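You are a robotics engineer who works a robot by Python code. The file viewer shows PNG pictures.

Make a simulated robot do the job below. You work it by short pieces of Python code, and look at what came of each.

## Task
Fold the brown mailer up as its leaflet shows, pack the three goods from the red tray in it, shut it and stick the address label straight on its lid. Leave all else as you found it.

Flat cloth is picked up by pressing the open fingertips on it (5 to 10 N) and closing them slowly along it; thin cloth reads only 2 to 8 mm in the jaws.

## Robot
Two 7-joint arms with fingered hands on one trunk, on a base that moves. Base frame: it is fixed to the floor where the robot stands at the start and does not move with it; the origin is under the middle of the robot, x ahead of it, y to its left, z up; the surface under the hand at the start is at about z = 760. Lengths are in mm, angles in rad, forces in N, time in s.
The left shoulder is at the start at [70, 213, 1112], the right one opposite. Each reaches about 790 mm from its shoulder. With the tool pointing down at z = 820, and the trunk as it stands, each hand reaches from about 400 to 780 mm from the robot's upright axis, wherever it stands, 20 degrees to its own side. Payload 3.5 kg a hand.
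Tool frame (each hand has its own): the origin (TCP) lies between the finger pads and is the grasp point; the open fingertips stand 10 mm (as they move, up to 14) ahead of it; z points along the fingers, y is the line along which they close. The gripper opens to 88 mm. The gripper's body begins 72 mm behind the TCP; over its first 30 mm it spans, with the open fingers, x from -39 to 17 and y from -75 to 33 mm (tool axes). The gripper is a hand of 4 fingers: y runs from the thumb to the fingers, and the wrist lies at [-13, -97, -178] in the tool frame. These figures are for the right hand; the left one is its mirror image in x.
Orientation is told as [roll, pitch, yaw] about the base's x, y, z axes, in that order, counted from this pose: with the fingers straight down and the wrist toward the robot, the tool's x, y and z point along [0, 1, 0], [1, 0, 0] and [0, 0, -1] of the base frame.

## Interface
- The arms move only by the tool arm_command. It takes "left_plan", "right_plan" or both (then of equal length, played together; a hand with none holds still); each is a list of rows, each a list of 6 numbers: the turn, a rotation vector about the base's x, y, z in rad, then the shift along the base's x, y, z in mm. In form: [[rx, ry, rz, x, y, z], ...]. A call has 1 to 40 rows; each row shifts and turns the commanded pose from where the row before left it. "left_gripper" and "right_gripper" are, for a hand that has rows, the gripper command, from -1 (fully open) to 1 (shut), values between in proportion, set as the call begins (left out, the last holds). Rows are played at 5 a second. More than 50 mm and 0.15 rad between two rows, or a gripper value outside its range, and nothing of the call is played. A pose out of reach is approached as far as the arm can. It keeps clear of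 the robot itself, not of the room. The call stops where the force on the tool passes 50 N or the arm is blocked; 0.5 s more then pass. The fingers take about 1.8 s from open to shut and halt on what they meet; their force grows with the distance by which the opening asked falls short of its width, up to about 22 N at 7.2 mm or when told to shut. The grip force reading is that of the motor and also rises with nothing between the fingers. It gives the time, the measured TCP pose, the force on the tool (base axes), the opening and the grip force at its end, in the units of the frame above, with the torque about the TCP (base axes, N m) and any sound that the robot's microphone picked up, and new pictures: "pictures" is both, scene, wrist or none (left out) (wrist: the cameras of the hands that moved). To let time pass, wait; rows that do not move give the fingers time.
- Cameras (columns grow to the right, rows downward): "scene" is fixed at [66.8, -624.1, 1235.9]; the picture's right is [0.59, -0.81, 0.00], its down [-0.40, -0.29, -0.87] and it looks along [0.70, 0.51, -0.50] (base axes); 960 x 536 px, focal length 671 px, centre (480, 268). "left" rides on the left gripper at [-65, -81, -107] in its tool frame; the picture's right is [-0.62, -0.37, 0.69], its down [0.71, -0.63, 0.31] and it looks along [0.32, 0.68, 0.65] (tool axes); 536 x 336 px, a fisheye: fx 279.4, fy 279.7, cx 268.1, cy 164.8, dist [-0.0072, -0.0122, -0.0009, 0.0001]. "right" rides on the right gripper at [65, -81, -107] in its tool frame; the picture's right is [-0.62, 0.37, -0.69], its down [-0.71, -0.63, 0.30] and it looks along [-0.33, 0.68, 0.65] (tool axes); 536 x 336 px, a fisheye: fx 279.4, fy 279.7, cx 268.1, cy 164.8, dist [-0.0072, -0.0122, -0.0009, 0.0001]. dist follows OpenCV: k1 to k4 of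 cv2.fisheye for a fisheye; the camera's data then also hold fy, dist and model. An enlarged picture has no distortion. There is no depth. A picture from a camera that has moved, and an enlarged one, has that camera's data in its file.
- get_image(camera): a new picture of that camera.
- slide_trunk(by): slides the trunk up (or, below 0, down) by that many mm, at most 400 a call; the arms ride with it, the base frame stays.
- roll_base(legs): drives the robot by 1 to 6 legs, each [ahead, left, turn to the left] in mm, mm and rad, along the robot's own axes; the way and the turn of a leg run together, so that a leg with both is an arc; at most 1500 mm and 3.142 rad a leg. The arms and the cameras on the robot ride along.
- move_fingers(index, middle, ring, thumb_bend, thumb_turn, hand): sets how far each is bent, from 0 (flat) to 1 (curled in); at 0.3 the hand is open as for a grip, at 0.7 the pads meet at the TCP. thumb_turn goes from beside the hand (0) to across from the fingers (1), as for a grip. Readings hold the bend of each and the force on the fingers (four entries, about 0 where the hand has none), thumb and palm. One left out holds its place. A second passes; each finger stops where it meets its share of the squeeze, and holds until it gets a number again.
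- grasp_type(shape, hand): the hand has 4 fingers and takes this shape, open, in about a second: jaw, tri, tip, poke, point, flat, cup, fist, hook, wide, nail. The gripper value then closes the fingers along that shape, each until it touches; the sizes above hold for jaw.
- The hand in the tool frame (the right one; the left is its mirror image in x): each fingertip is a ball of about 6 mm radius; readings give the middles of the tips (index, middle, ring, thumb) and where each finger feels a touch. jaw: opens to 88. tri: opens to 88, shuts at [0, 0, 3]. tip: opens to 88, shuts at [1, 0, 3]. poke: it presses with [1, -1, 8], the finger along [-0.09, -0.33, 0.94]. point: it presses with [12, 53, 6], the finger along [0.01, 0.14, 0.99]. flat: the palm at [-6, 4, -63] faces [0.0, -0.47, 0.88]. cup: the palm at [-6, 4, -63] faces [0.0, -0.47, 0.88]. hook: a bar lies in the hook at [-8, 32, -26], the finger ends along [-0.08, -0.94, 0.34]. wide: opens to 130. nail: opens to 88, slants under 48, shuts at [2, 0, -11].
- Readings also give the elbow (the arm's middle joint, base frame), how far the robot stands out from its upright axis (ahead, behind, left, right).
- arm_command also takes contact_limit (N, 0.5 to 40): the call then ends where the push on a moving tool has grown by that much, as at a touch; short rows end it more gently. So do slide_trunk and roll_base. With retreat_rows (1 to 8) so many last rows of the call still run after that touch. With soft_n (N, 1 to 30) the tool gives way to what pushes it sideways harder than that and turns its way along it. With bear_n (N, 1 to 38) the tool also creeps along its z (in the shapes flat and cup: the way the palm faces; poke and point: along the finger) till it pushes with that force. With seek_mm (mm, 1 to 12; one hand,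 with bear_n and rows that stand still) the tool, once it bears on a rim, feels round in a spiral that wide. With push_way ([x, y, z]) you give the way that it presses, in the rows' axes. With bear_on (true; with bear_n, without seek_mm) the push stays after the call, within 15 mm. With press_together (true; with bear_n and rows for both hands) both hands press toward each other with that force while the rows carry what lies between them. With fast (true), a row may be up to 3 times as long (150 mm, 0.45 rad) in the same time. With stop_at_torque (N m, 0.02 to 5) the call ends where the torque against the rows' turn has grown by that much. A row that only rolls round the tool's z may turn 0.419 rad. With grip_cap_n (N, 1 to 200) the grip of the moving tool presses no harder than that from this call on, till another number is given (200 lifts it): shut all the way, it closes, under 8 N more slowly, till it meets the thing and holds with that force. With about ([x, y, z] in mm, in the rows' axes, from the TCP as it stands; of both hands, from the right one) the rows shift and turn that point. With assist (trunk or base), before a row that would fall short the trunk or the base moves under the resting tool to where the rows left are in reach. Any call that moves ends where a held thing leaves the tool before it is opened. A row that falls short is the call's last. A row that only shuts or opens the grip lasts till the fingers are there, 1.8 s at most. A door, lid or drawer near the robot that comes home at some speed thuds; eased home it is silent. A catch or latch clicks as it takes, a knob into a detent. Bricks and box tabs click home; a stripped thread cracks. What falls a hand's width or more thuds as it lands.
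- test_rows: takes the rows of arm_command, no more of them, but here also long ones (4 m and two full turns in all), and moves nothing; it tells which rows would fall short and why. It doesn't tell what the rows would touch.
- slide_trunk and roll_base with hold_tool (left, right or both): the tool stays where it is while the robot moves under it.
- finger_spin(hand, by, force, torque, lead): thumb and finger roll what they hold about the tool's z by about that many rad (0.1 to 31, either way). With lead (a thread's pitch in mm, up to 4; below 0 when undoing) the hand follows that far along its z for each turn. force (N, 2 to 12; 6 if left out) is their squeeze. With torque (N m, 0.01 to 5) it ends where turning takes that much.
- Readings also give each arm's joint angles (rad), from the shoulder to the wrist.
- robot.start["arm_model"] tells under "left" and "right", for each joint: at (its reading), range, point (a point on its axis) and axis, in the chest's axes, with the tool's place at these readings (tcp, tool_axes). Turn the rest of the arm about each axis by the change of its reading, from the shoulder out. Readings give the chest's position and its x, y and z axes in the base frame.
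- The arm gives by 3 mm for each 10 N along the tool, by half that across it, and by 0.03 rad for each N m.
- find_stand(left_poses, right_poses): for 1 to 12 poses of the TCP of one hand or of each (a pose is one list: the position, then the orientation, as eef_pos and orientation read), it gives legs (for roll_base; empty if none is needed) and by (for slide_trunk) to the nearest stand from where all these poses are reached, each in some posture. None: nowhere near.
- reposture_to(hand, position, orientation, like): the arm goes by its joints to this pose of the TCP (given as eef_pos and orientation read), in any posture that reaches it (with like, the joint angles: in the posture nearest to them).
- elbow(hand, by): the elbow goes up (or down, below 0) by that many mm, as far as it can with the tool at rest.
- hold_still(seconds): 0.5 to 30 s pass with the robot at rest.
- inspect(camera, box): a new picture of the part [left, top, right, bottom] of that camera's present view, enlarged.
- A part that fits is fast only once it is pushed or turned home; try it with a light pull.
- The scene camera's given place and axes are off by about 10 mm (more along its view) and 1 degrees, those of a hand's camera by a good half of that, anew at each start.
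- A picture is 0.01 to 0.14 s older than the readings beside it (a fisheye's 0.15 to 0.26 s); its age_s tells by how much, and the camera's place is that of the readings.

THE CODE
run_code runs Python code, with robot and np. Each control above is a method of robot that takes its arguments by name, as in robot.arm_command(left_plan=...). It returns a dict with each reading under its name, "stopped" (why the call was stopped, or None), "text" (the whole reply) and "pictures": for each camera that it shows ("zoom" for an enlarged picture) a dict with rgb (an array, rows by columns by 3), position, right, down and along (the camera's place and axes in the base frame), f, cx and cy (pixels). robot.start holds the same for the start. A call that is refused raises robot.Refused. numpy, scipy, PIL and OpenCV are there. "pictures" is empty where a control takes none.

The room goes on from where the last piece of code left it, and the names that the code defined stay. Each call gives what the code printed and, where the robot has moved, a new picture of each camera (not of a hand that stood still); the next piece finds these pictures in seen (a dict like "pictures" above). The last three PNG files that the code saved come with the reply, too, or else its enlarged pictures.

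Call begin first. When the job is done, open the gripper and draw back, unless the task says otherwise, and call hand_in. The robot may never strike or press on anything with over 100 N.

Request:
begin()

```text
The code runs in /workdir/runs/start0.
t: 0.0
left_eef_pos: [463.6, 70.1, 970.2]
left_orientation: [0.001, 0.002, 0.0]
left_force: [-1.0, -0.1, 0.1]
left_ft_torque: [-0.01, -0.03, -0.01]
left_gripper_width: 87.9
left_gripper_force: 0.0
left_shape: jaw
left_bend: [0.3, 0.3, 0.3, 0.3, 0.97]
left_finger forces: [0.1, 0.0, 0.0, 0.0, 0.0, 0.1]
left_fingertips: [[-4.6, 49.1, 2.1], [9.3, 49.8, 3.1], [23.1, 49.4, -0.4], [-0.3, -49.4, 0.3]]
left_joint angles: [2.649, 0.073, 0.688, 2.169, 0.644, 0.04, 0.3]
left_elbow: [227.3, 216.7, 1363.5]
right_eef_pos: [500.3, -288.7, 1038.6]
right_orientation: [0.002, 0.0, 0.0]
right_force: [-0.9, 0.7, 0.4]
right_ft_torque: [0.01, 0.01, 0.01]
right_gripper_width: 87.7
right_gripper_force: 0.0
right_shape: jaw
right_bend: [0.3, 0.3, 0.3, 0.3, 0.97]
right_finger forces: [0.2, 0.1, 0.0, 0.1, 0.0, 0.0]
right_fingertips: [[4.7, 49.3, 2.0], [-9.6, 49.8, 2.5], [-23.3, 50.1, -1.1], [0.2, -50.2, 1.0]]
right_joint angles: [2.918, 0.557, 0.176, 2.026, 0.499, -0.187, -0.429]
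right_elbow: [154.9, -366.5, 1353.7]
trunk travel left (down, up): [-675.0, 165.0]
robot x, y, heading: [0.8, -0.7, 0.002]
stands out: [564.0, 265.0, 288.0, 438.0]
chest position: [2.5, -2.1, 1111.4]
chest axes: [[1.0, 0.0, -0.0026], [0.0, 1.0, 0.0009], [0.0026, -0.0009, 1.0]]
at 0 s; pictures: scene, right, left
```

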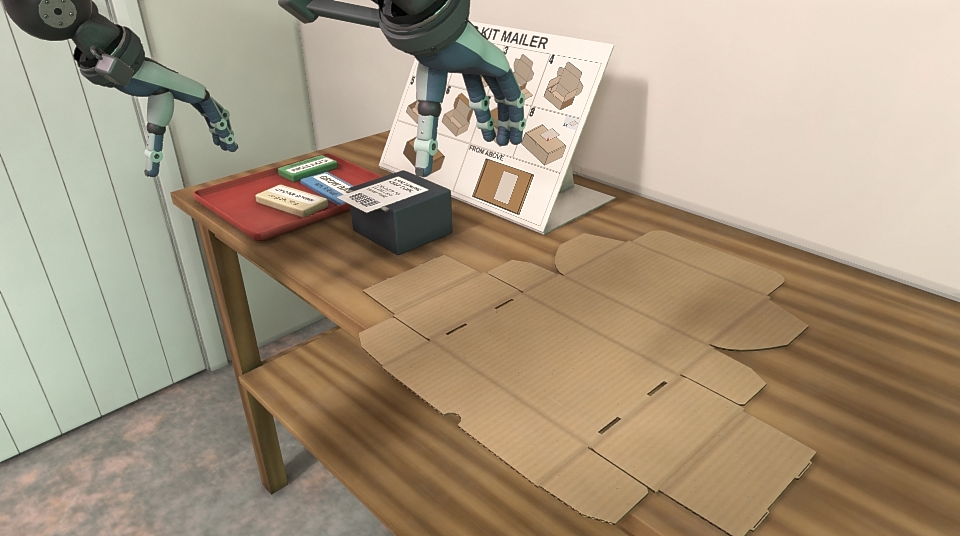

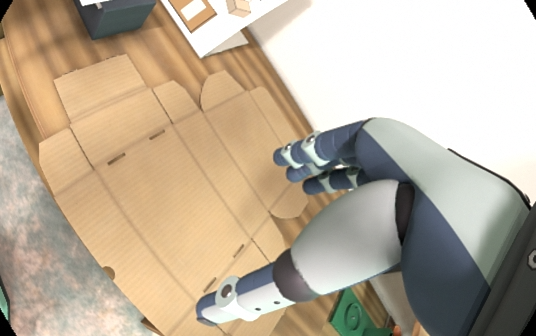

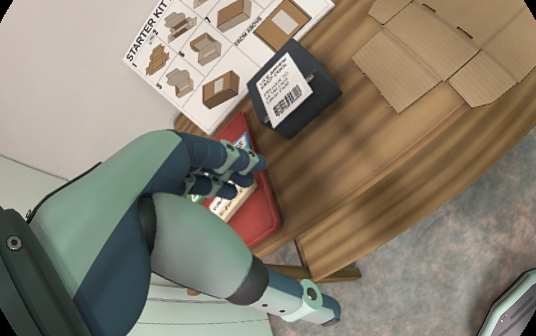

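```python
import numpy as np, cv2, json
from PIL import Image
print(robot.start.keys())
print(json.dumps(robot.start['arm_model'],default=lambda o:o.tolist()))
r=robot.arm_command(right_plan=[[0,0,0,0,-30,25]]*4,pictures='none')
print(r['text'])
z=robot.inspect(camera='scene',box=[370,10,630,240])
print(z.keys(), z['text'])
Image.fromarray(z['pictures']['zoom']['rgb']).save('leaf.png')
```

```text
dict_keys(['stopped', 'text', 't', 'left_eef_pos', 'left_orientation', 'left_force', 'left_ft_torque', 'left_gripper_width', 'left_gripper_force', 'left_shape', 'left_bend', 'left_finger forces', 'left_fingertips', 'left_joint angles', 'left_elbow', 'right_eef_pos', 'right_orientation', 'right_force', 'right_ft_torque', 'right_gripper_width', 'right_gripper_force', 'right_shape', 'right_bend', 'right_finger forces', 'right_fingertips', 'right_joint angles', 'right_elbow', 'trunk travel left (down, up)', 'robot x, y, heading', 'stands out', 'chest position', 'chest axes', 'pictures', 'arm_model'])
{"left": {"at": [2.64976, 0.07348, 0.68766, 2.16875, 0.64455, 0.03944, 0.30055], "range": [[-1.15192, 2.96706], [-0.40143, 2.56563], [-2.56563, 2.56563], [0.03491, 2.51327], [-1.46608, 1.46608], [-2.00713, 2.00713], [-3.00197, 3.00197]], "point": [[67.1, 146.5, 0.2], [67.1, 213.9, 0.1], [108.6, 220.5, 78.1], [225.8, 217.5, 250.6], [318.9, 83.7, 97.7], [360.5, 84.5, 38.5], [393.7, 84.5, -5.2]], "axis": [[0.0, -1.0, 0.0009], [-0.8827, 0.0004, 0.47], [-0.4687, -0.0742, -0.8802], [0.5337, 0.7703, -0.3491], [0.7837, -0.2953, 0.5465], [-0.2356, -0.9554, -0.1783], [-0.6052, 0.0007, 0.7961]], "slides": [false, false, false, false, false, false, false], "tcp": [458.1, 71.8, -138.9], "tool_axes": [[0.0, 1.0, -0.0009], [1.0, 0.0, 0.0042], [0.0042, -0.0009, -1.0]]}, "right": {"at": [2.91871, 0.55711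, 0.17698, 2.02668, 0.49899, -0.18727, -0.429], "range": [[-1.15192, 2.96706], [-0.40143, 2.56563], [-2.56563, 2.56563], [0.03491, 2.51327], [-1.46608, 1.46608], [-2.00713, 2.00713], [-3.00197, 3.00197]], "point": [[67.1, -144.3, 0.5], [67.1, -211.8, 0.5], [83.5, -258.6, 73.9], [150.2, -363.3, 241.5], [344.6, -293.9, 155.9], [397.4, -299.5, 106.7], [430.7, -299.6, 63.0]], "axis": [[0.0, -1.0, 0.0009], [0.9758, -0.0002, -0.2184], [0.1854, -0.5279, 0.8288], [-0.0582, 0.8361, 0.5455], [-0.5983, 0.4082, -0.6895], [-0.3313, -0.9095, -0.251], [0.6054, -0.0009, -0.7959]], "slides": [false, false, false, false, false, false, false], "tcp": [495.0, -287.1, -70.7], "tool_axes": [[0.0003, 1.0, -0.0009], [1.0, -0.0003, 0.0045], [0.0045, -0.0009, -1.0]]}}
t: 2.1
left_eef_pos: [463.7, 70.2, 970.1]
left_orientation: [0.001, 0.002, 0.0]
left_force: [-0.6, -0.3, -0.2]
left_ft_torque: [-0.01, 0.01, 0.02]
left_gripper_width: 87.9
left_gripper_force: 0.1
left_shape: jaw
left_bend: [0.3, 0.3, 0.3, 0.3, 0.97]
left_finger forces: [0.0, 0.1, 0.0, 0.0, 0.1, 0.0]
left_fingertips: [[-4.6, 49.1, 2.1], [9.3, 49.8, 3.1], [23.1, 49.4, -0.4], [-0.3, -49.4, 0.3]]
left_joint angles: [2.649, 0.073, 0.686, 2.168, 0.644, 0.04, 0.298]
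left_elbow: [227.7, 214.7, 1362.6]
right_eef_pos: [498.7, -407.4, 1138.7]
right_orientation: [0.002, 0.002, 0.0]
right_force: [0.7, 0.6, -0.5]
right_ft_torque: [-0.02, 0.0, 0.0]
right_gripper_width: 88.0
right_gripper_force: 0.0
right_shape: jaw
right_bend: [0.3, 0.3, 0.3, 0.3, 0.97]
right_finger forces: [0.0, 0.0, 0.1, 0.1, 0.1, 0.0]
right_fingertips: [[4.7, 49.3, 2.0], [-9.6, 49.8, 2.5], [-23.3, 50.1, -1.1], [0.2, -50.2, 1.0]]
right_joint angles: [2.967, 0.848, 0.414, 1.562, 1.028, -0.473, -1.005]
right_elbow: [130.8, -426.4, 1307.4]
right joints allow a turn about the tool's z of: [1.92, -1.745]
trunk travel left (down, up): [-675.0, 165.0]
robot x, y, heading: [0.8, -0.7, 0.002]
stands out: [563.0, 265.0, 288.0, 501.0]
chest position: [2.4, -2.5, 1111.7]
chest axes: [[1.0, 0.0, -0.0025], [0.0, 1.0, 0.0013], [0.0025, -0.0013, 1.0]]
dict_keys(['stopped', 'text', '2.33 times; it has an f, cx and cy of its own', 'pictures']) 2.33 times; it has an f, cx and cy of its own
at 2 s; pictures: scene, right, leaf.png
```

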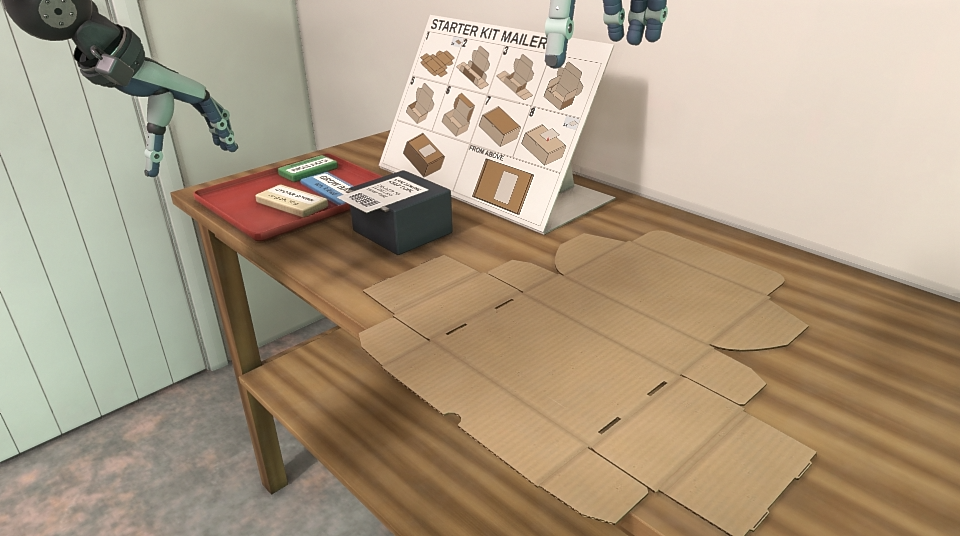

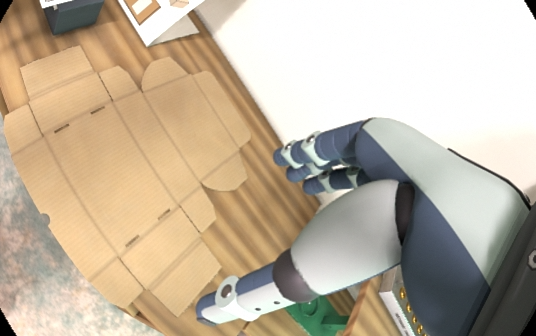

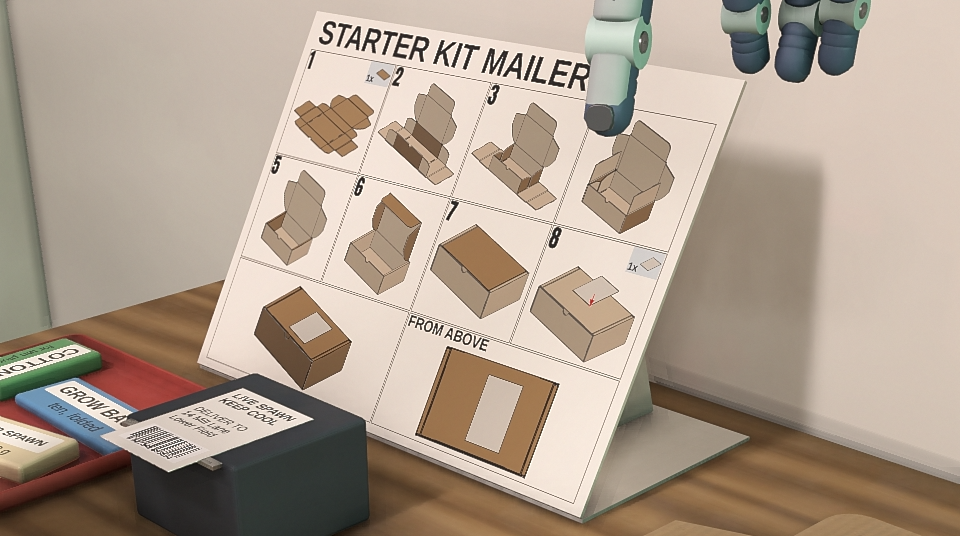

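```python
def zoom(cam,box,name):
    z=robot.inspect(camera=cam,box=box)
    p=z['pictures']['zoom']
    Image.fromarray(p['rgb']).save(name)
    return p
p=zoom('scene',[410,30,540,105],'l1.png')
p=zoom('scene',[480,45,610,120],'l2.png')
p=zoom('scene',[395,78,535,155],'l3.png')
print({k:v for k,v in p.items() if k!='rgb'})
print({k:v for k,v in seen['right'].items() if k!='rgb'})
```

```text
{'position': array([  66.8, -624.1, 1235.9]), 'right': array([ 0.59  , -0.8074,  0.    ]), 'down': array([-0.4023, -0.294 , -0.867 ]), 'along': array([ 0.7001,  0.5115, -0.4982]), 'f': 4598.7, 'cx': 582.9, 'cy': 1306.9, 'age_s': 0.074}
{'position': array([ 417. , -341.8, 1246.5]), 'right': array([ 0.3688, -0.6208,  0.6918]), 'down': array([-0.63  , -0.7141, -0.305 ]), 'along': array([ 0.6834, -0.3234, -0.6545]), 'f': 279.4, 'cx': 268.1, 'cy': 164.8, 'fy': 279.7, 'dist': array([-0.0072, -0.0122, -0.0009,  0.0001]), 'model': 'fisheye', 'age_s': 0.197}
at 2 s; pictures: l1.png, l2.png, l3.png
```

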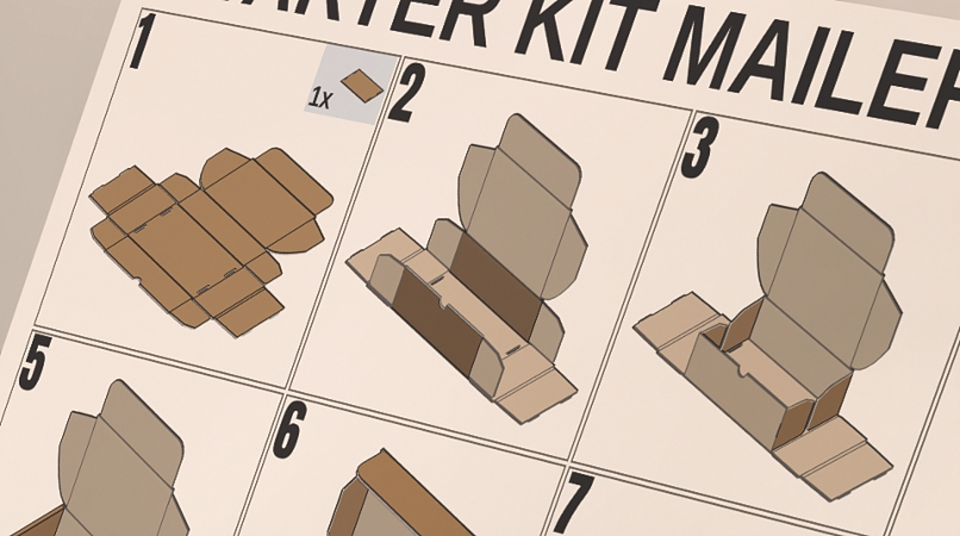

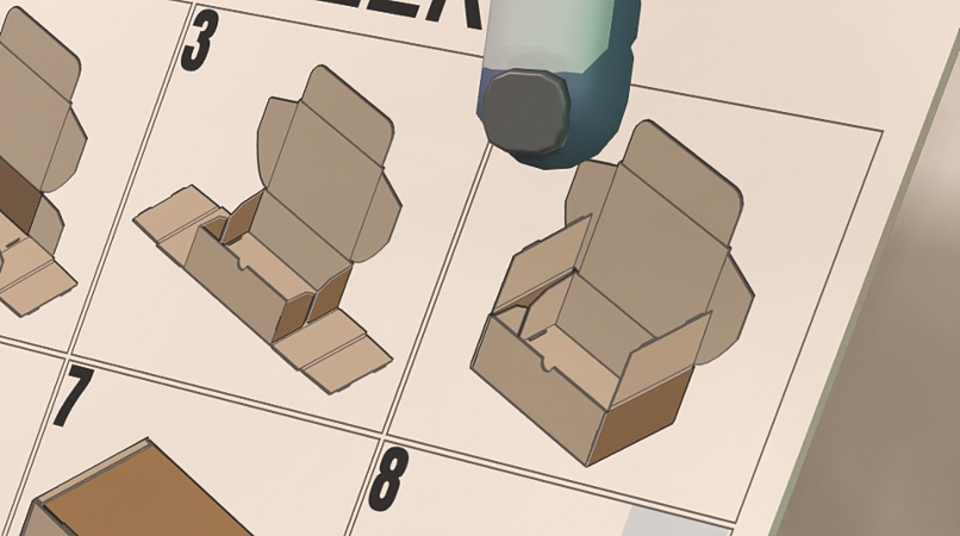

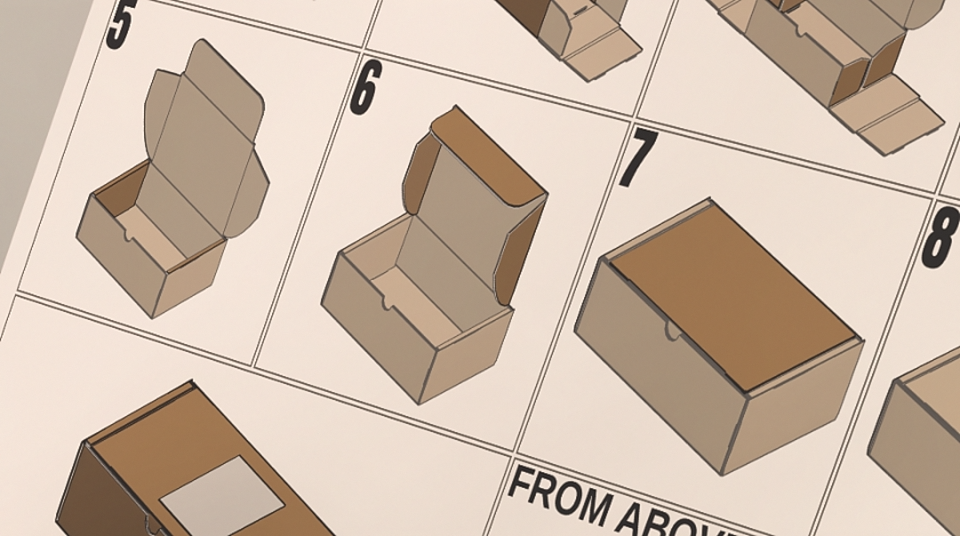

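```python
def proj(p,P):
    P=np.asarray(P,float); sh=P.shape[:-1]; P=P.reshape(-1,3)
    d=P-np.asarray(p['position'])
    x=d@np.asarray(p['right']); y=d@np.asarray(p['down']); z=d@np.asarray(p['along'])
    if p.get('model')=='fisheye':
        r=np.hypot(x,y); th=np.arctan2(r,z); k=p['dist']
        td=th*(1+k[0]*th**2+k[1]*th**4+k[2]*th**6+k[3]*th**8)
        s=td/np.maximum(r,1e-9)
        u=p['f']*x*s+p['cx']; v=p['fy']*y*s+p['cy']
        u[th>1.5]=-1000
    else:
        u=p['f']*x/z+p['cx']; v=p.get('fy',p['f'])*y/z+p['cy']
        u[z<=0]=-1000
    return np.stack([u,v],-1).reshape(sh+(2,))
def ray(p,u,v):
    if p.get('model')=='fisheye':
        a=(u-p['cx'])/p['f']; b=(v-p['cy'])/p['fy']; td=np.hypot(a,b); th=td; k=p['dist']
        for i in range(20): th=td/(1+k[0]*th**2+k[1]*th**4+k[2]*th**6+k[3]*th**8)
        s=np.sin(th)/max(td,1e-9); d=np.array([a*s,b*s,np.cos(th)])
    else:
        d=np.array([(u-p['cx'])/p['f'],(v-p['cy'])/p.get('fy',p['f']),1.])
    w=d[0]*np.asarray(p['right'])+d[1]*np.asarray(p['down'])+d[2]*np.asarray(p['along'])
    return np.asarray(p['position'],float), w/np.linalg.norm(w)
def hit(p,u,v,z=760,axis=2):
    o,d=ray(p,u,v); t=(z-o[axis])/d[axis]; return o+t*d
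def ortho(p,z=762,x0=250,x1=850,y0=-500,y1=100,s=1.6,name=None,grid=50):
    # image: up=+x, left=+y
    xs=x1-np.arange(int((x1-x0)*s))/s; ys=y1-np.arange(int((y1-y0)*s))/s
    X,Y=np.meshgrid(xs,ys,indexing='ij')
    uv=proj(p,np.stack([X,Y,np.full_like(X,z)],-1)).astype(np.float32)
    im=cv2.remap(np.ascontiguousarray(p['rgb']),uv[...,0],uv[...,1],cv2.INTER_CUBIC)
    if grid:
        for x in range(int(np.ceil(x0/grid)*grid),int(x1)+1,grid):
            r=int(round((x1-x)*s)); cv2.putText(im,str(x),(2,r-2),0,0.4,(0,0,255),1)
            for y in range(int(np.ceil(y0/grid)*grid),int(y1)+1,grid):
                c=int(round((y1-y)*s)); cv2.drawMarker(im,(c,r),(0,0,255),cv2.MARKER_CROSS,5,1)
        for y in range(int(np.ceil(y0/grid)*grid),int(y1)+1,grid):
            c=int(round((y1-y)*s)); cv2.putText(im,str(y),(c+2,12),0,0.4,(0,0,255),1)
    if name: Image.fromarray(im).save(name)
    return im
sc0=seen['scene']; r0=seen['right']
ortho(sc0,x0=300,x1=950,y0=-550,y1=500,s=1.3,name='o1.png')
ortho(r0,x0=300,x1=950,y0=-550,y1=500,s=1.3,name='o2.png')
ortho(robot.start['pictures']['left'],x0=300,x1=950,y0=-550,y1=500,s=1.3,name='o3.png');
```

```text
at 2 s; pictures: o1.png, o2.png, o3.png
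```

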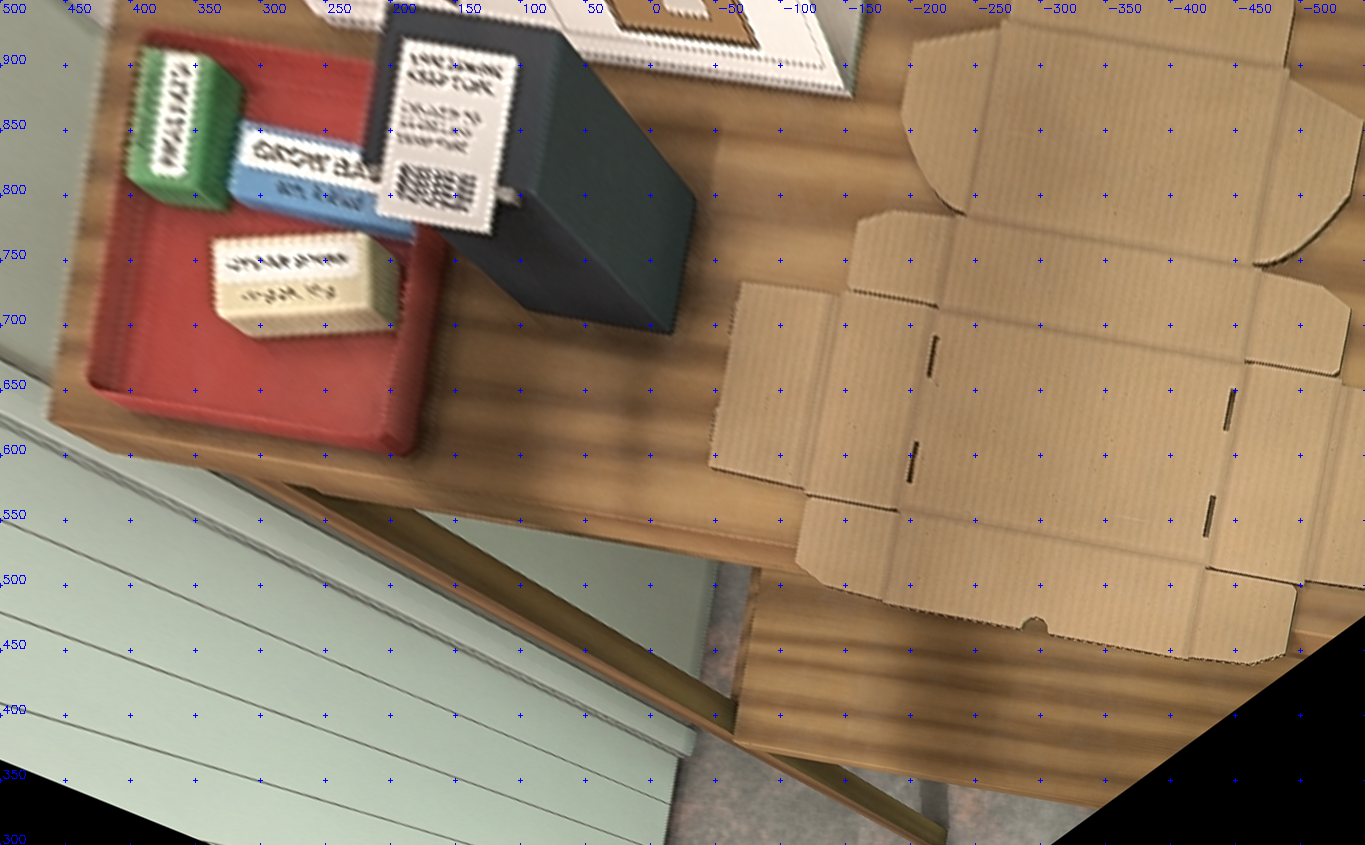

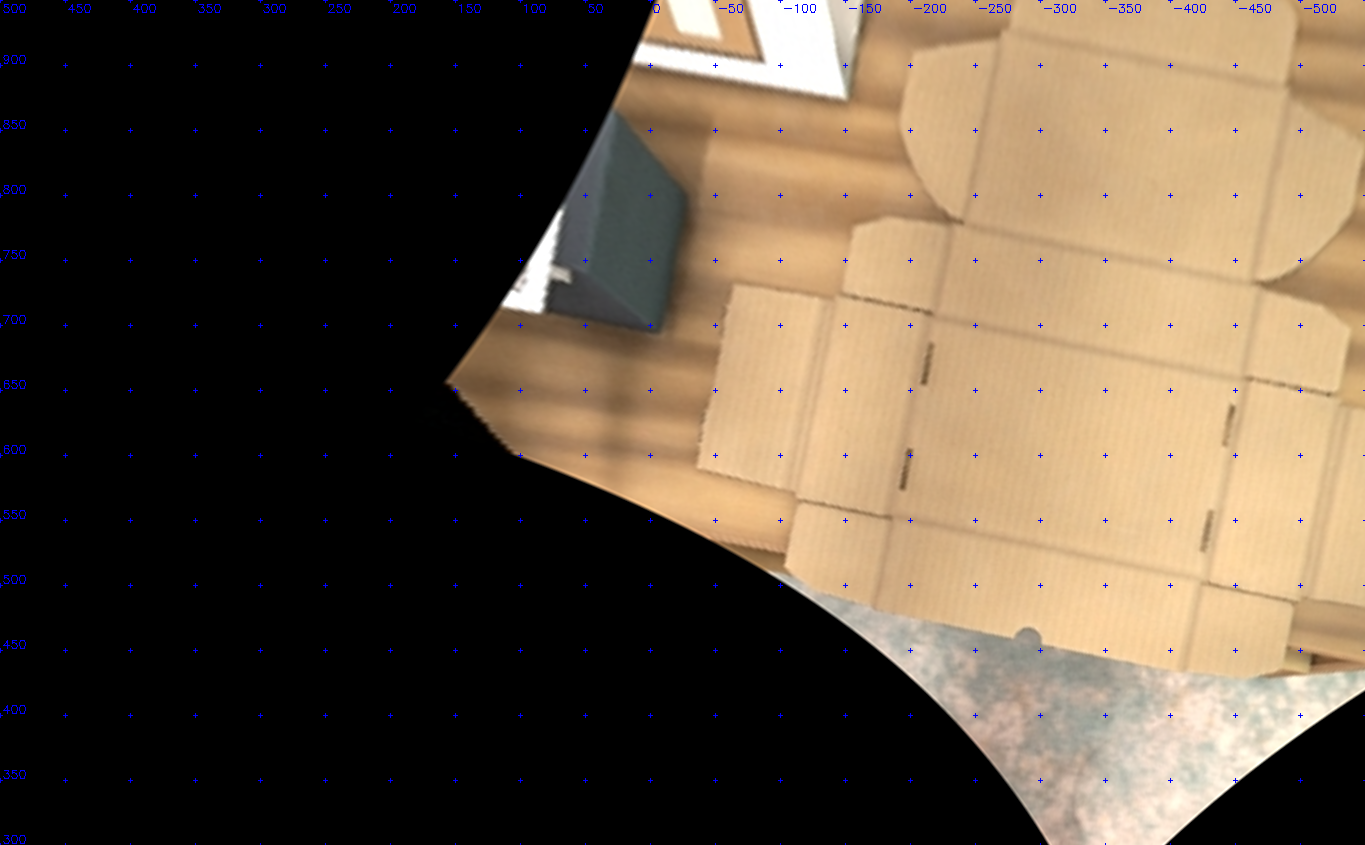

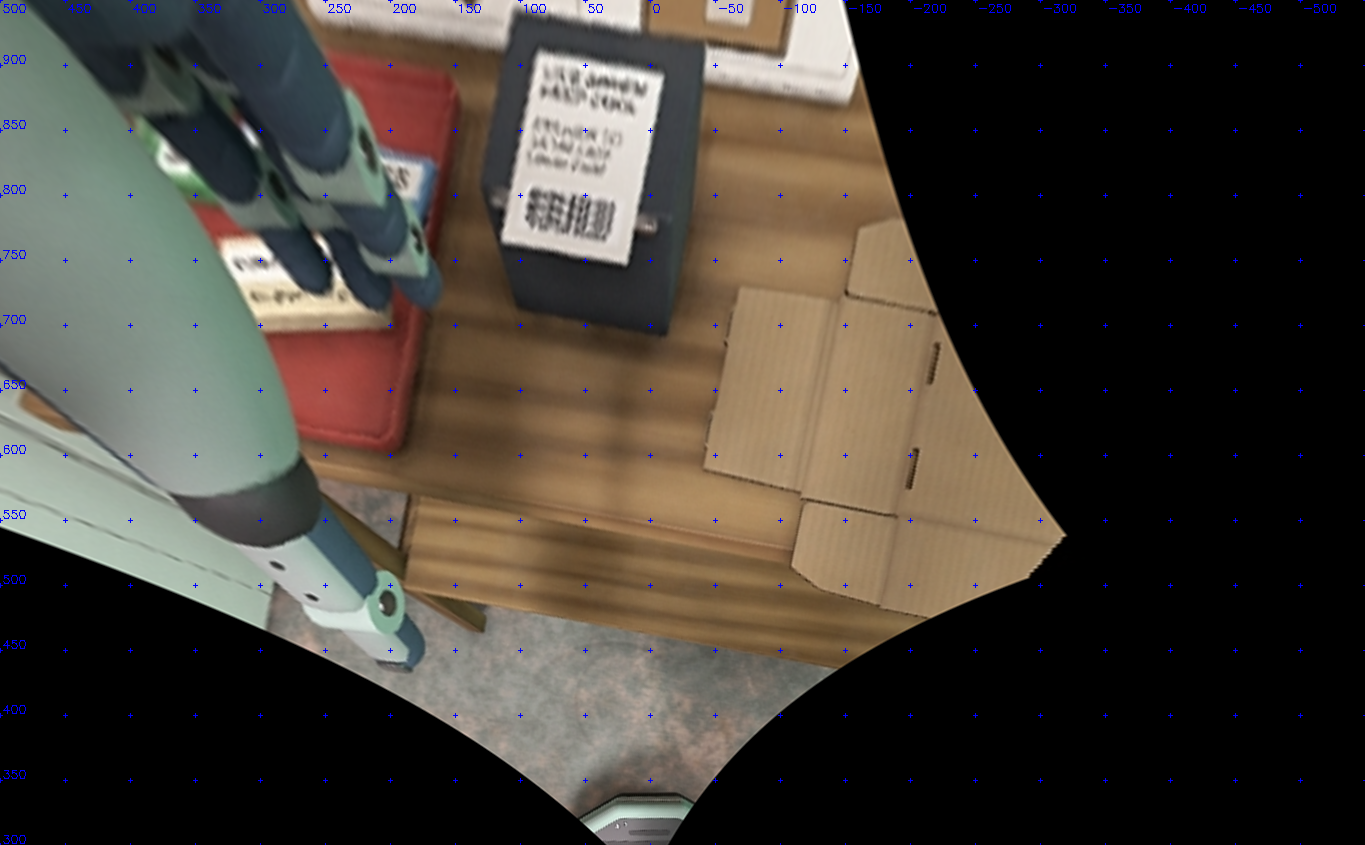

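```python
from scipy.spatial.transform import Rotation as Rot
R0=np.array([[0,1,0],[1,0,0],[0,0,-1.]]).T
def ori2R(o): return Rot.from_euler('xyz',o).as_matrix()@R0
def R2ori(R): return Rot.from_matrix(R@R0.T).as_euler('xyz')
S=r
pa=zoom('scene',[350,230,600,420],'a.png')
pb=zoom('scene',[560,350,860,536],'b.png')
pc=zoom('scene',[530,210,830,410],'c.png')
```

```text
at 2 s; pictures: a.png, b.png, c.png
```

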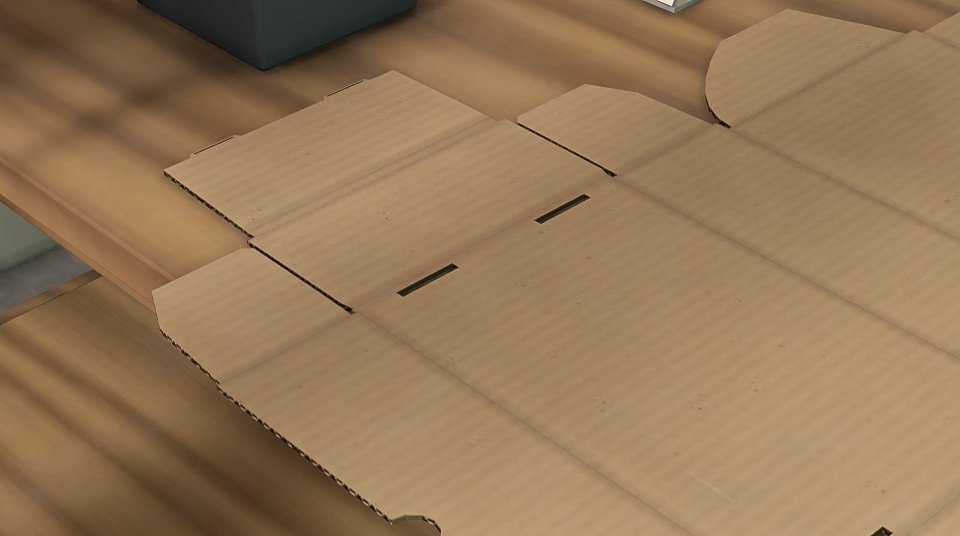

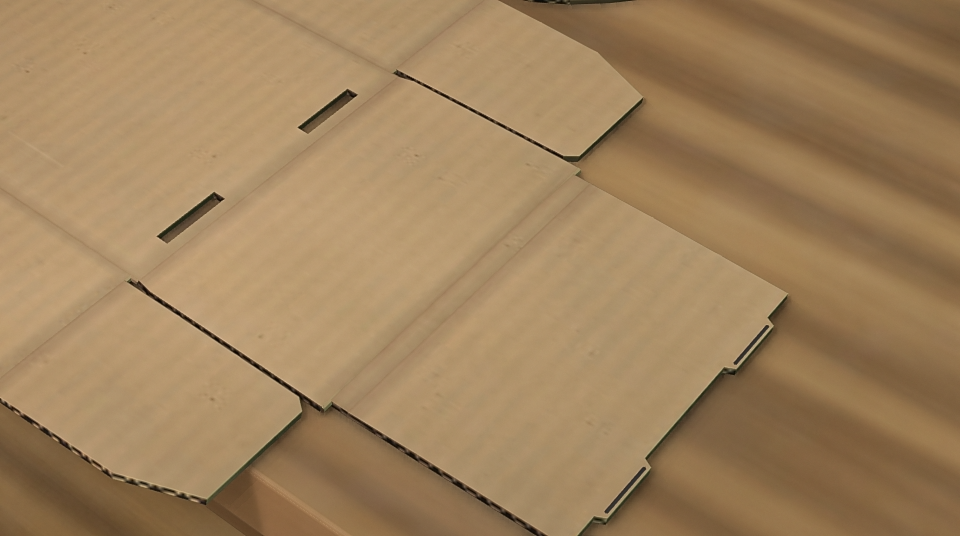

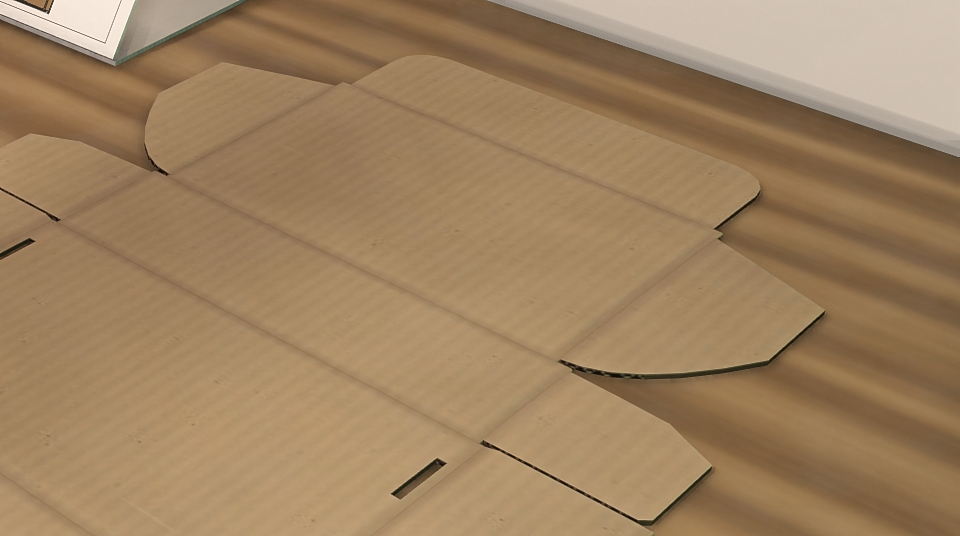

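```python
pts={'baseFL':(pa,352,311),'baseBL':(pa,614,174),'slotLF0':(pa,400,294),'slotLF1':(pa,455,265),'slotLB0':(pa,538,221),'slotLB1':(pa,587,196),
'innerLF':(pa,164,171),'innerLB':(pa,392,70),'outerLF':(pa,247,241),'outerLB':(pa,506,120),'earLF_a':(pa,152,291),'earLF_b':(pa,160,328),'frontL':(pa,218,383),
'baseFR':(pb,133,281),'baseBR':(pb,398,72),'slotRF0':(pb,161,239),'slotRF1':(pb,220,196),'slotRB0':(pb,302,130),'slotRB1':(pb,353,93),
'outerRF':(pb,325,407),'outerRB':(pb,581,171),'innerRB':(pb,788,294),'tabRB1':(pb,773,326),'tabRB0':(pb,734,372),'tabRF1':(pb,650,466),'tabRF0':(pb,604,521),'earRF_a':(pb,301,409),'earRF_b':(pb,207,499),'earRB_a':(pb,579,157),'earRB_b':(pb,644,97),
'lidHL':(pc,165,174),'lidHR':(pc,562,361),'lidFL':(pc,343,83),'lidFR':(pc,723,233),'wingR1':(pc,825,311),'wingR2':(pc,768,361),'wingL1':(pc,223,63),'wingL2':(pc,160,93),'tuckL':(pc,430,56),'tuckR':(pc,745,167)}
W={k:hit(p,u,v,763) for k,(p,u,v) in pts.items()}
c=np.mean([W[k] for k in ['baseFL','baseBL','baseFR','baseBR']],0)
vv=(W['baseFL']+W['baseBL']-W['baseFR']-W['baseBR']); vv/=np.linalg.norm(vv); uu=np.array([vv[1],-vv[0],0])
print(c,uu,np.degrees(np.arctan2(uu[1],uu[0])))
for k,w in W.items(): print(k,np.round([(w-c)@uu,(w-c)@vv],1))
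for (u,v) in [(180,193),(360,335),(655,535),(600,182),(950,297)]:
    w=hit(sc0,u,v,760); print(w.round(),np.round([(w-c)@uu,(w-c)@vv],1))
ortho(r0,x0=350,x1=1150,y0=-1100,y1=0,s=1.0,name='o2.png');
```

```text
[ 613.46079196 -325.56329755  763.        ] [ 0.98393706 -0.17851572  0.        ] -10.283316864980652
baseFL [-80.  121.2]
baseBL [ 80. 120.]
slotLF0 [-57.2 116.5]
slotLF1 [-25.4 116.3]
slotLB0 [ 25.6 116.1]
slotLB1 [ 56.9 115.4]
innerLF [-72.6 268.9]
innerLB [ 70.9 269.7]
outerLF [-80.1 194.2]
outerLB [ 78.1 191.7]
earLF_a [-132.9  191.5]
earLF_b [-145.7  167.1]
frontL [-150.1  120.6]
baseFR [ -80.5 -120. ]
baseBR [  80.5 -121.2]
slotRF0 [ -57.8 -114.2]
slotRF1 [ -25.6 -115.4]
slotRB0 [  25.2 -115.1]
slotRB1 [  57.1 -116.3]
outerRF [ -79.7 -194.8]
outerRB [  79.1 -197. ]
innerRB [  72.6 -273.7]
tabRB1 [  54.8 -276.4]
tabRB0 [  26.4 -276.2]
tabRF1 [ -28.1 -275. ]
tabRF0 [ -56.8 -274.9]
earRF_a [ -85.8 -190.1]
earRF_b [-134.5 -190.4]
earRB_a [  85.5 -192.9]
earRB_b [ 134.8 -193.3]
lidHL [152.3 112. ]
lidHR [ 154.6 -114.3]
lidFL [303.7 108.7]
lidFR [ 307.2 -114.1]
wingR1 [ 276.8 -177.5]
wingR2 [ 220.4 -176.8]
wingL1 [274.  171.5]
wingL2 [219.1 172.4]
tuckL [368.8  93.8]
tuckR [377.4 -92.1]
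[637. 450. 760.] [-114.8  767.4]
[ 518. -114.  760.] [-131.8  190.9]
[ 458. -520.  760.] [-117.8 -219.4]
[1121. -126.  760.] [463.8 286.5]
[1041. -684.  760.] [ 484.3 -276.1]
at 2 s; pictures: o2.png
```

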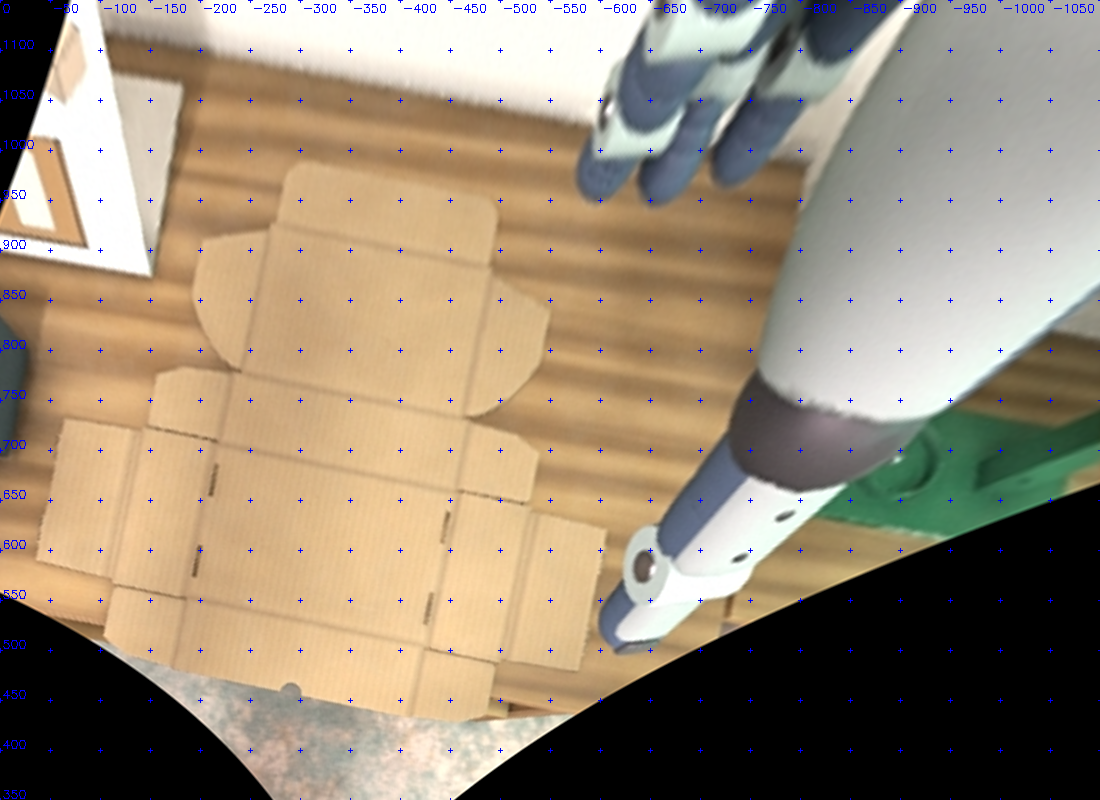

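```python
class G: pass
g=G(); g.S=robot.hold_still(seconds=0.5)
def upd(r):
    if 'left_eef_pos' in r: g.S=r
    return r
def pose(h): return np.array(g.S[h+'_eef_pos'],float), ori2R(g.S[h+'_orientation'])
def rows_between(p0,Ra,p1,Rb,step=25,astep=0.1,n=None):
    rv=Rot.from_matrix(Rb@Ra.T).as_rotvec(); d=np.asarray(p1)-p0
    if n is None: n=max(1,int(np.ceil(max(np.linalg.norm(d)/step,np.linalg.norm(rv)/astep))))
    return [list(rv/n)+list(d/n)]*n
def brief(r,hs=('left','right')):
    s='t=%.1f stopped=%s'%(r['t'],r['stopped'])
    for h in hs:
        s+='\n %s p=%s o=%s F=%s w=%s ff=%s'%(h[0],r[h+'_eef_pos'],r[h+'_orientation'],r[h+'_force'],r[h+'_gripper_width'],r[h+'_finger forces'])
    base=('t:','left_','right_','trunk travel','robot x','stands out','chest ')
    for l in r['text'].split('\n'):
        if not l.startswith(base) and 'joints allow' not in l: s+='\n  >> '+l
    print(s)
p,R=pose('right')
rows=rows_between(p,R,[450,-380,1050],ori2R([0,0,0]))+rows_between(np.zeros(3),ori2R([0,0,0]),np.zeros(3),ori2R([0,-0.3,-1.5]))
print(robot.test_rows(right_plan=rows)['text'])
```

```text
every row is in reach
right fingertips at the last pose, as now bent (base frame): [[460.0, -428.0, 1063.0], [446.0, -430.0, 1062.0], [432.0, -430.0, 1065.0], [448.0, -333.0, 1034.0]]
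at 3 s; pictures: scene
```

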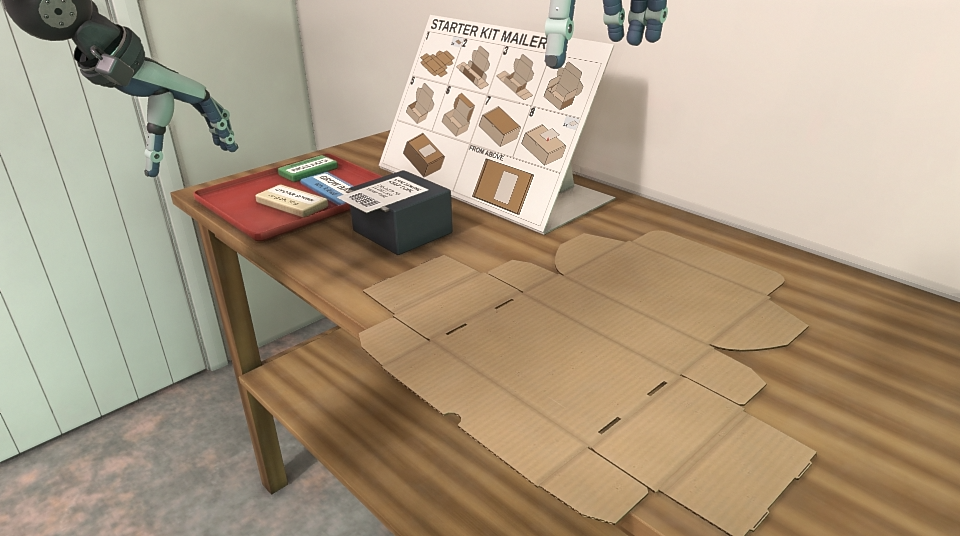

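```python
r=upd(robot.arm_command(right_plan=rows)); brief(r)
pl=zoom('scene',[440,125,570,230],'l1.png')
# leaflet homography
pf=zoom('scene',[370,10,630,240],'tmp.png')
src=np.float32([[318,12],[745,81],[583,518],[198,362]]); dst=np.float32([[0,0],[1000,0],[1000,800],[0,800]])
Image.fromarray(cv2.warpPerspective(pf['rgb'],cv2.getPerspectiveTransform(src,dst),(1000,800))).save('l2.png')
import os; os.remove('tmp.png')
print(hit(pf,583,518,762),hit(pf,198,362,762))
```

```text
t=7.7 stopped=None
 l p=[463.9, 71.1, 970.2] o=[0.001, 0.002, 0.0] F=[0.0, -0.1, 1.1] w=87.9 ff=[0.0, 0.0, 0.1, 0.1, 0.0, 0.0]
 r p=[452.8, -380.9, 1050.5] o=[-0.008, -0.302, -1.494] F=[0.2, 0.0, 0.7] w=88.0 ff=[0.0, 0.0, 0.0, 0.0, 0.1, 0.0]
[ 882.52981921 -152.40654454  762.        ] [939.29830951 255.25903731 762.        ]
at 8 s; pictures: scene, right, l1.png, l2.png
```

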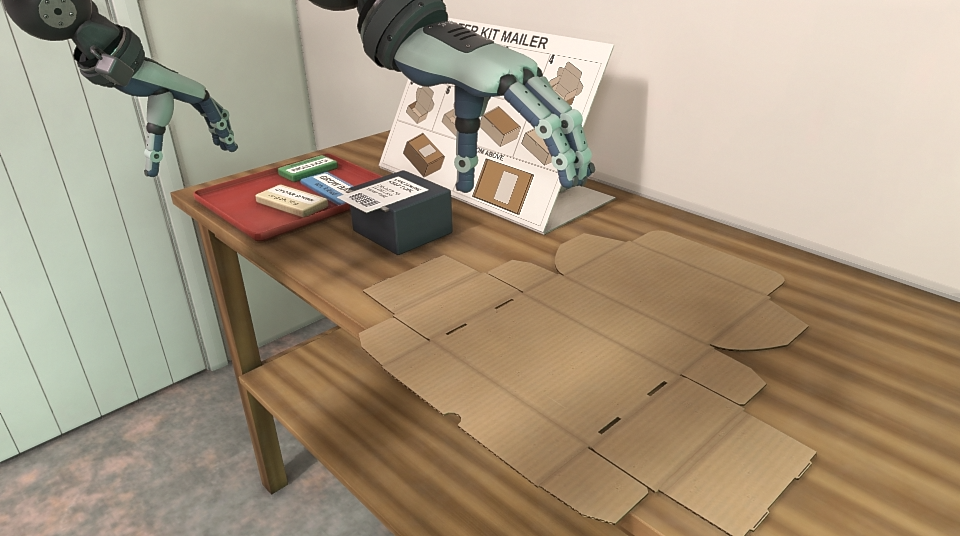

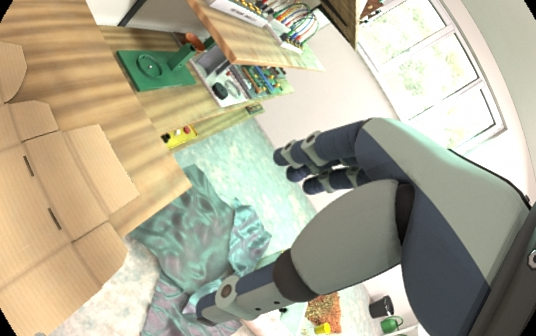

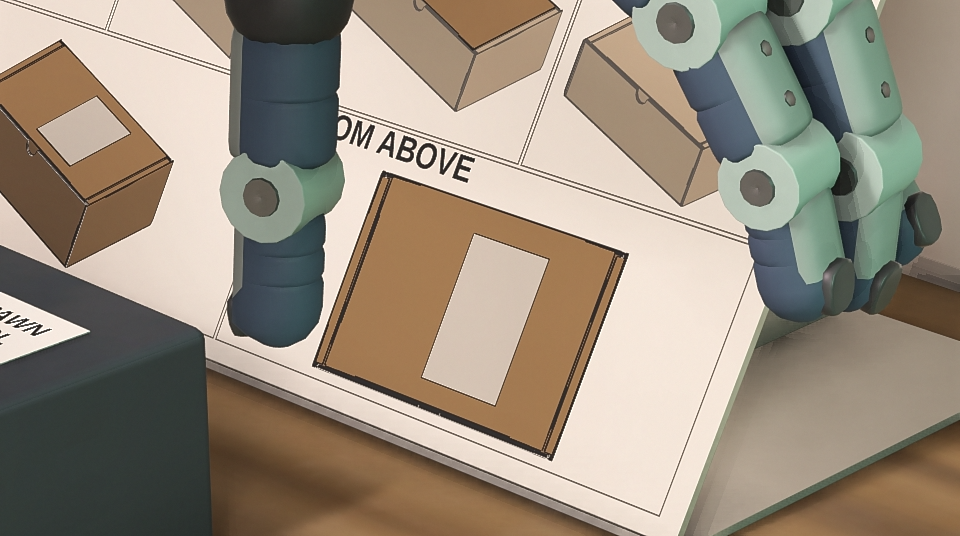

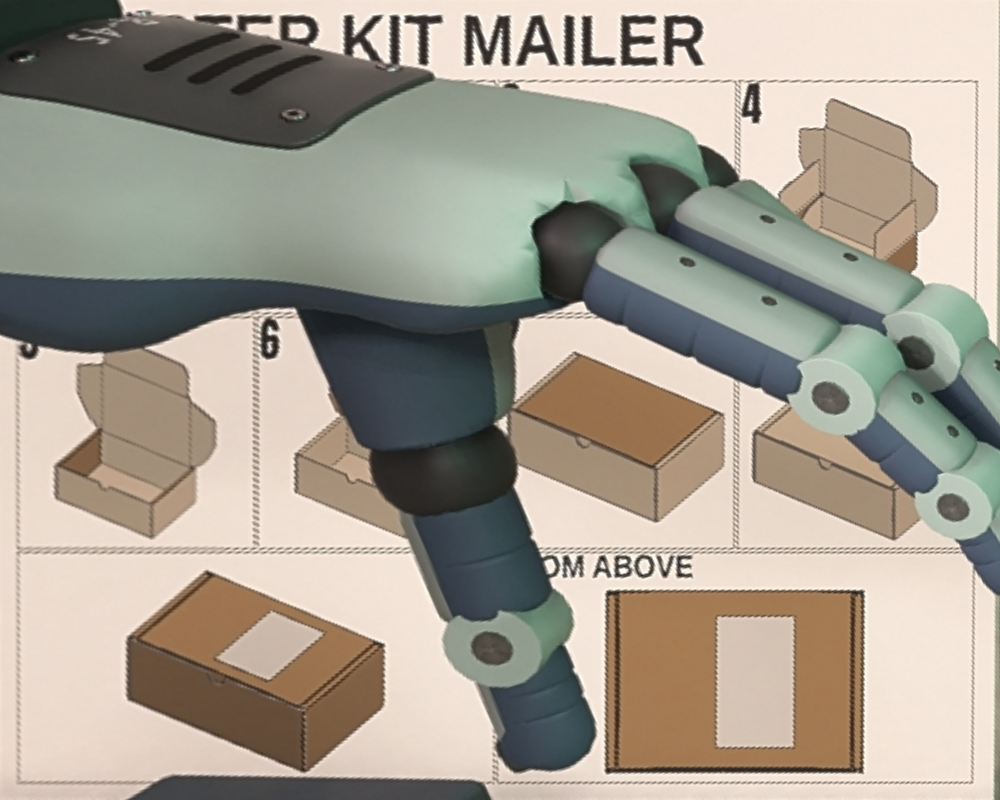

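```python
ortho(seen['right'],z=0,x0=-700,x1=1300,y0=-2000,y1=300,s=0.45,name='o1.png',grid=200);
ortho(seen['right'],z=760,x0=200,x1=1100,y0=-1200,y1=-200,s=1,name='o2.png',grid=100);
z=robot.inspect(camera='right',box=[110,130,400,336]); Image.fromarray(z['pictures']['zoom']['rgb']).save('a.png')
```

```text
at 8 s; pictures: o1.png, o2.png, a.png
```

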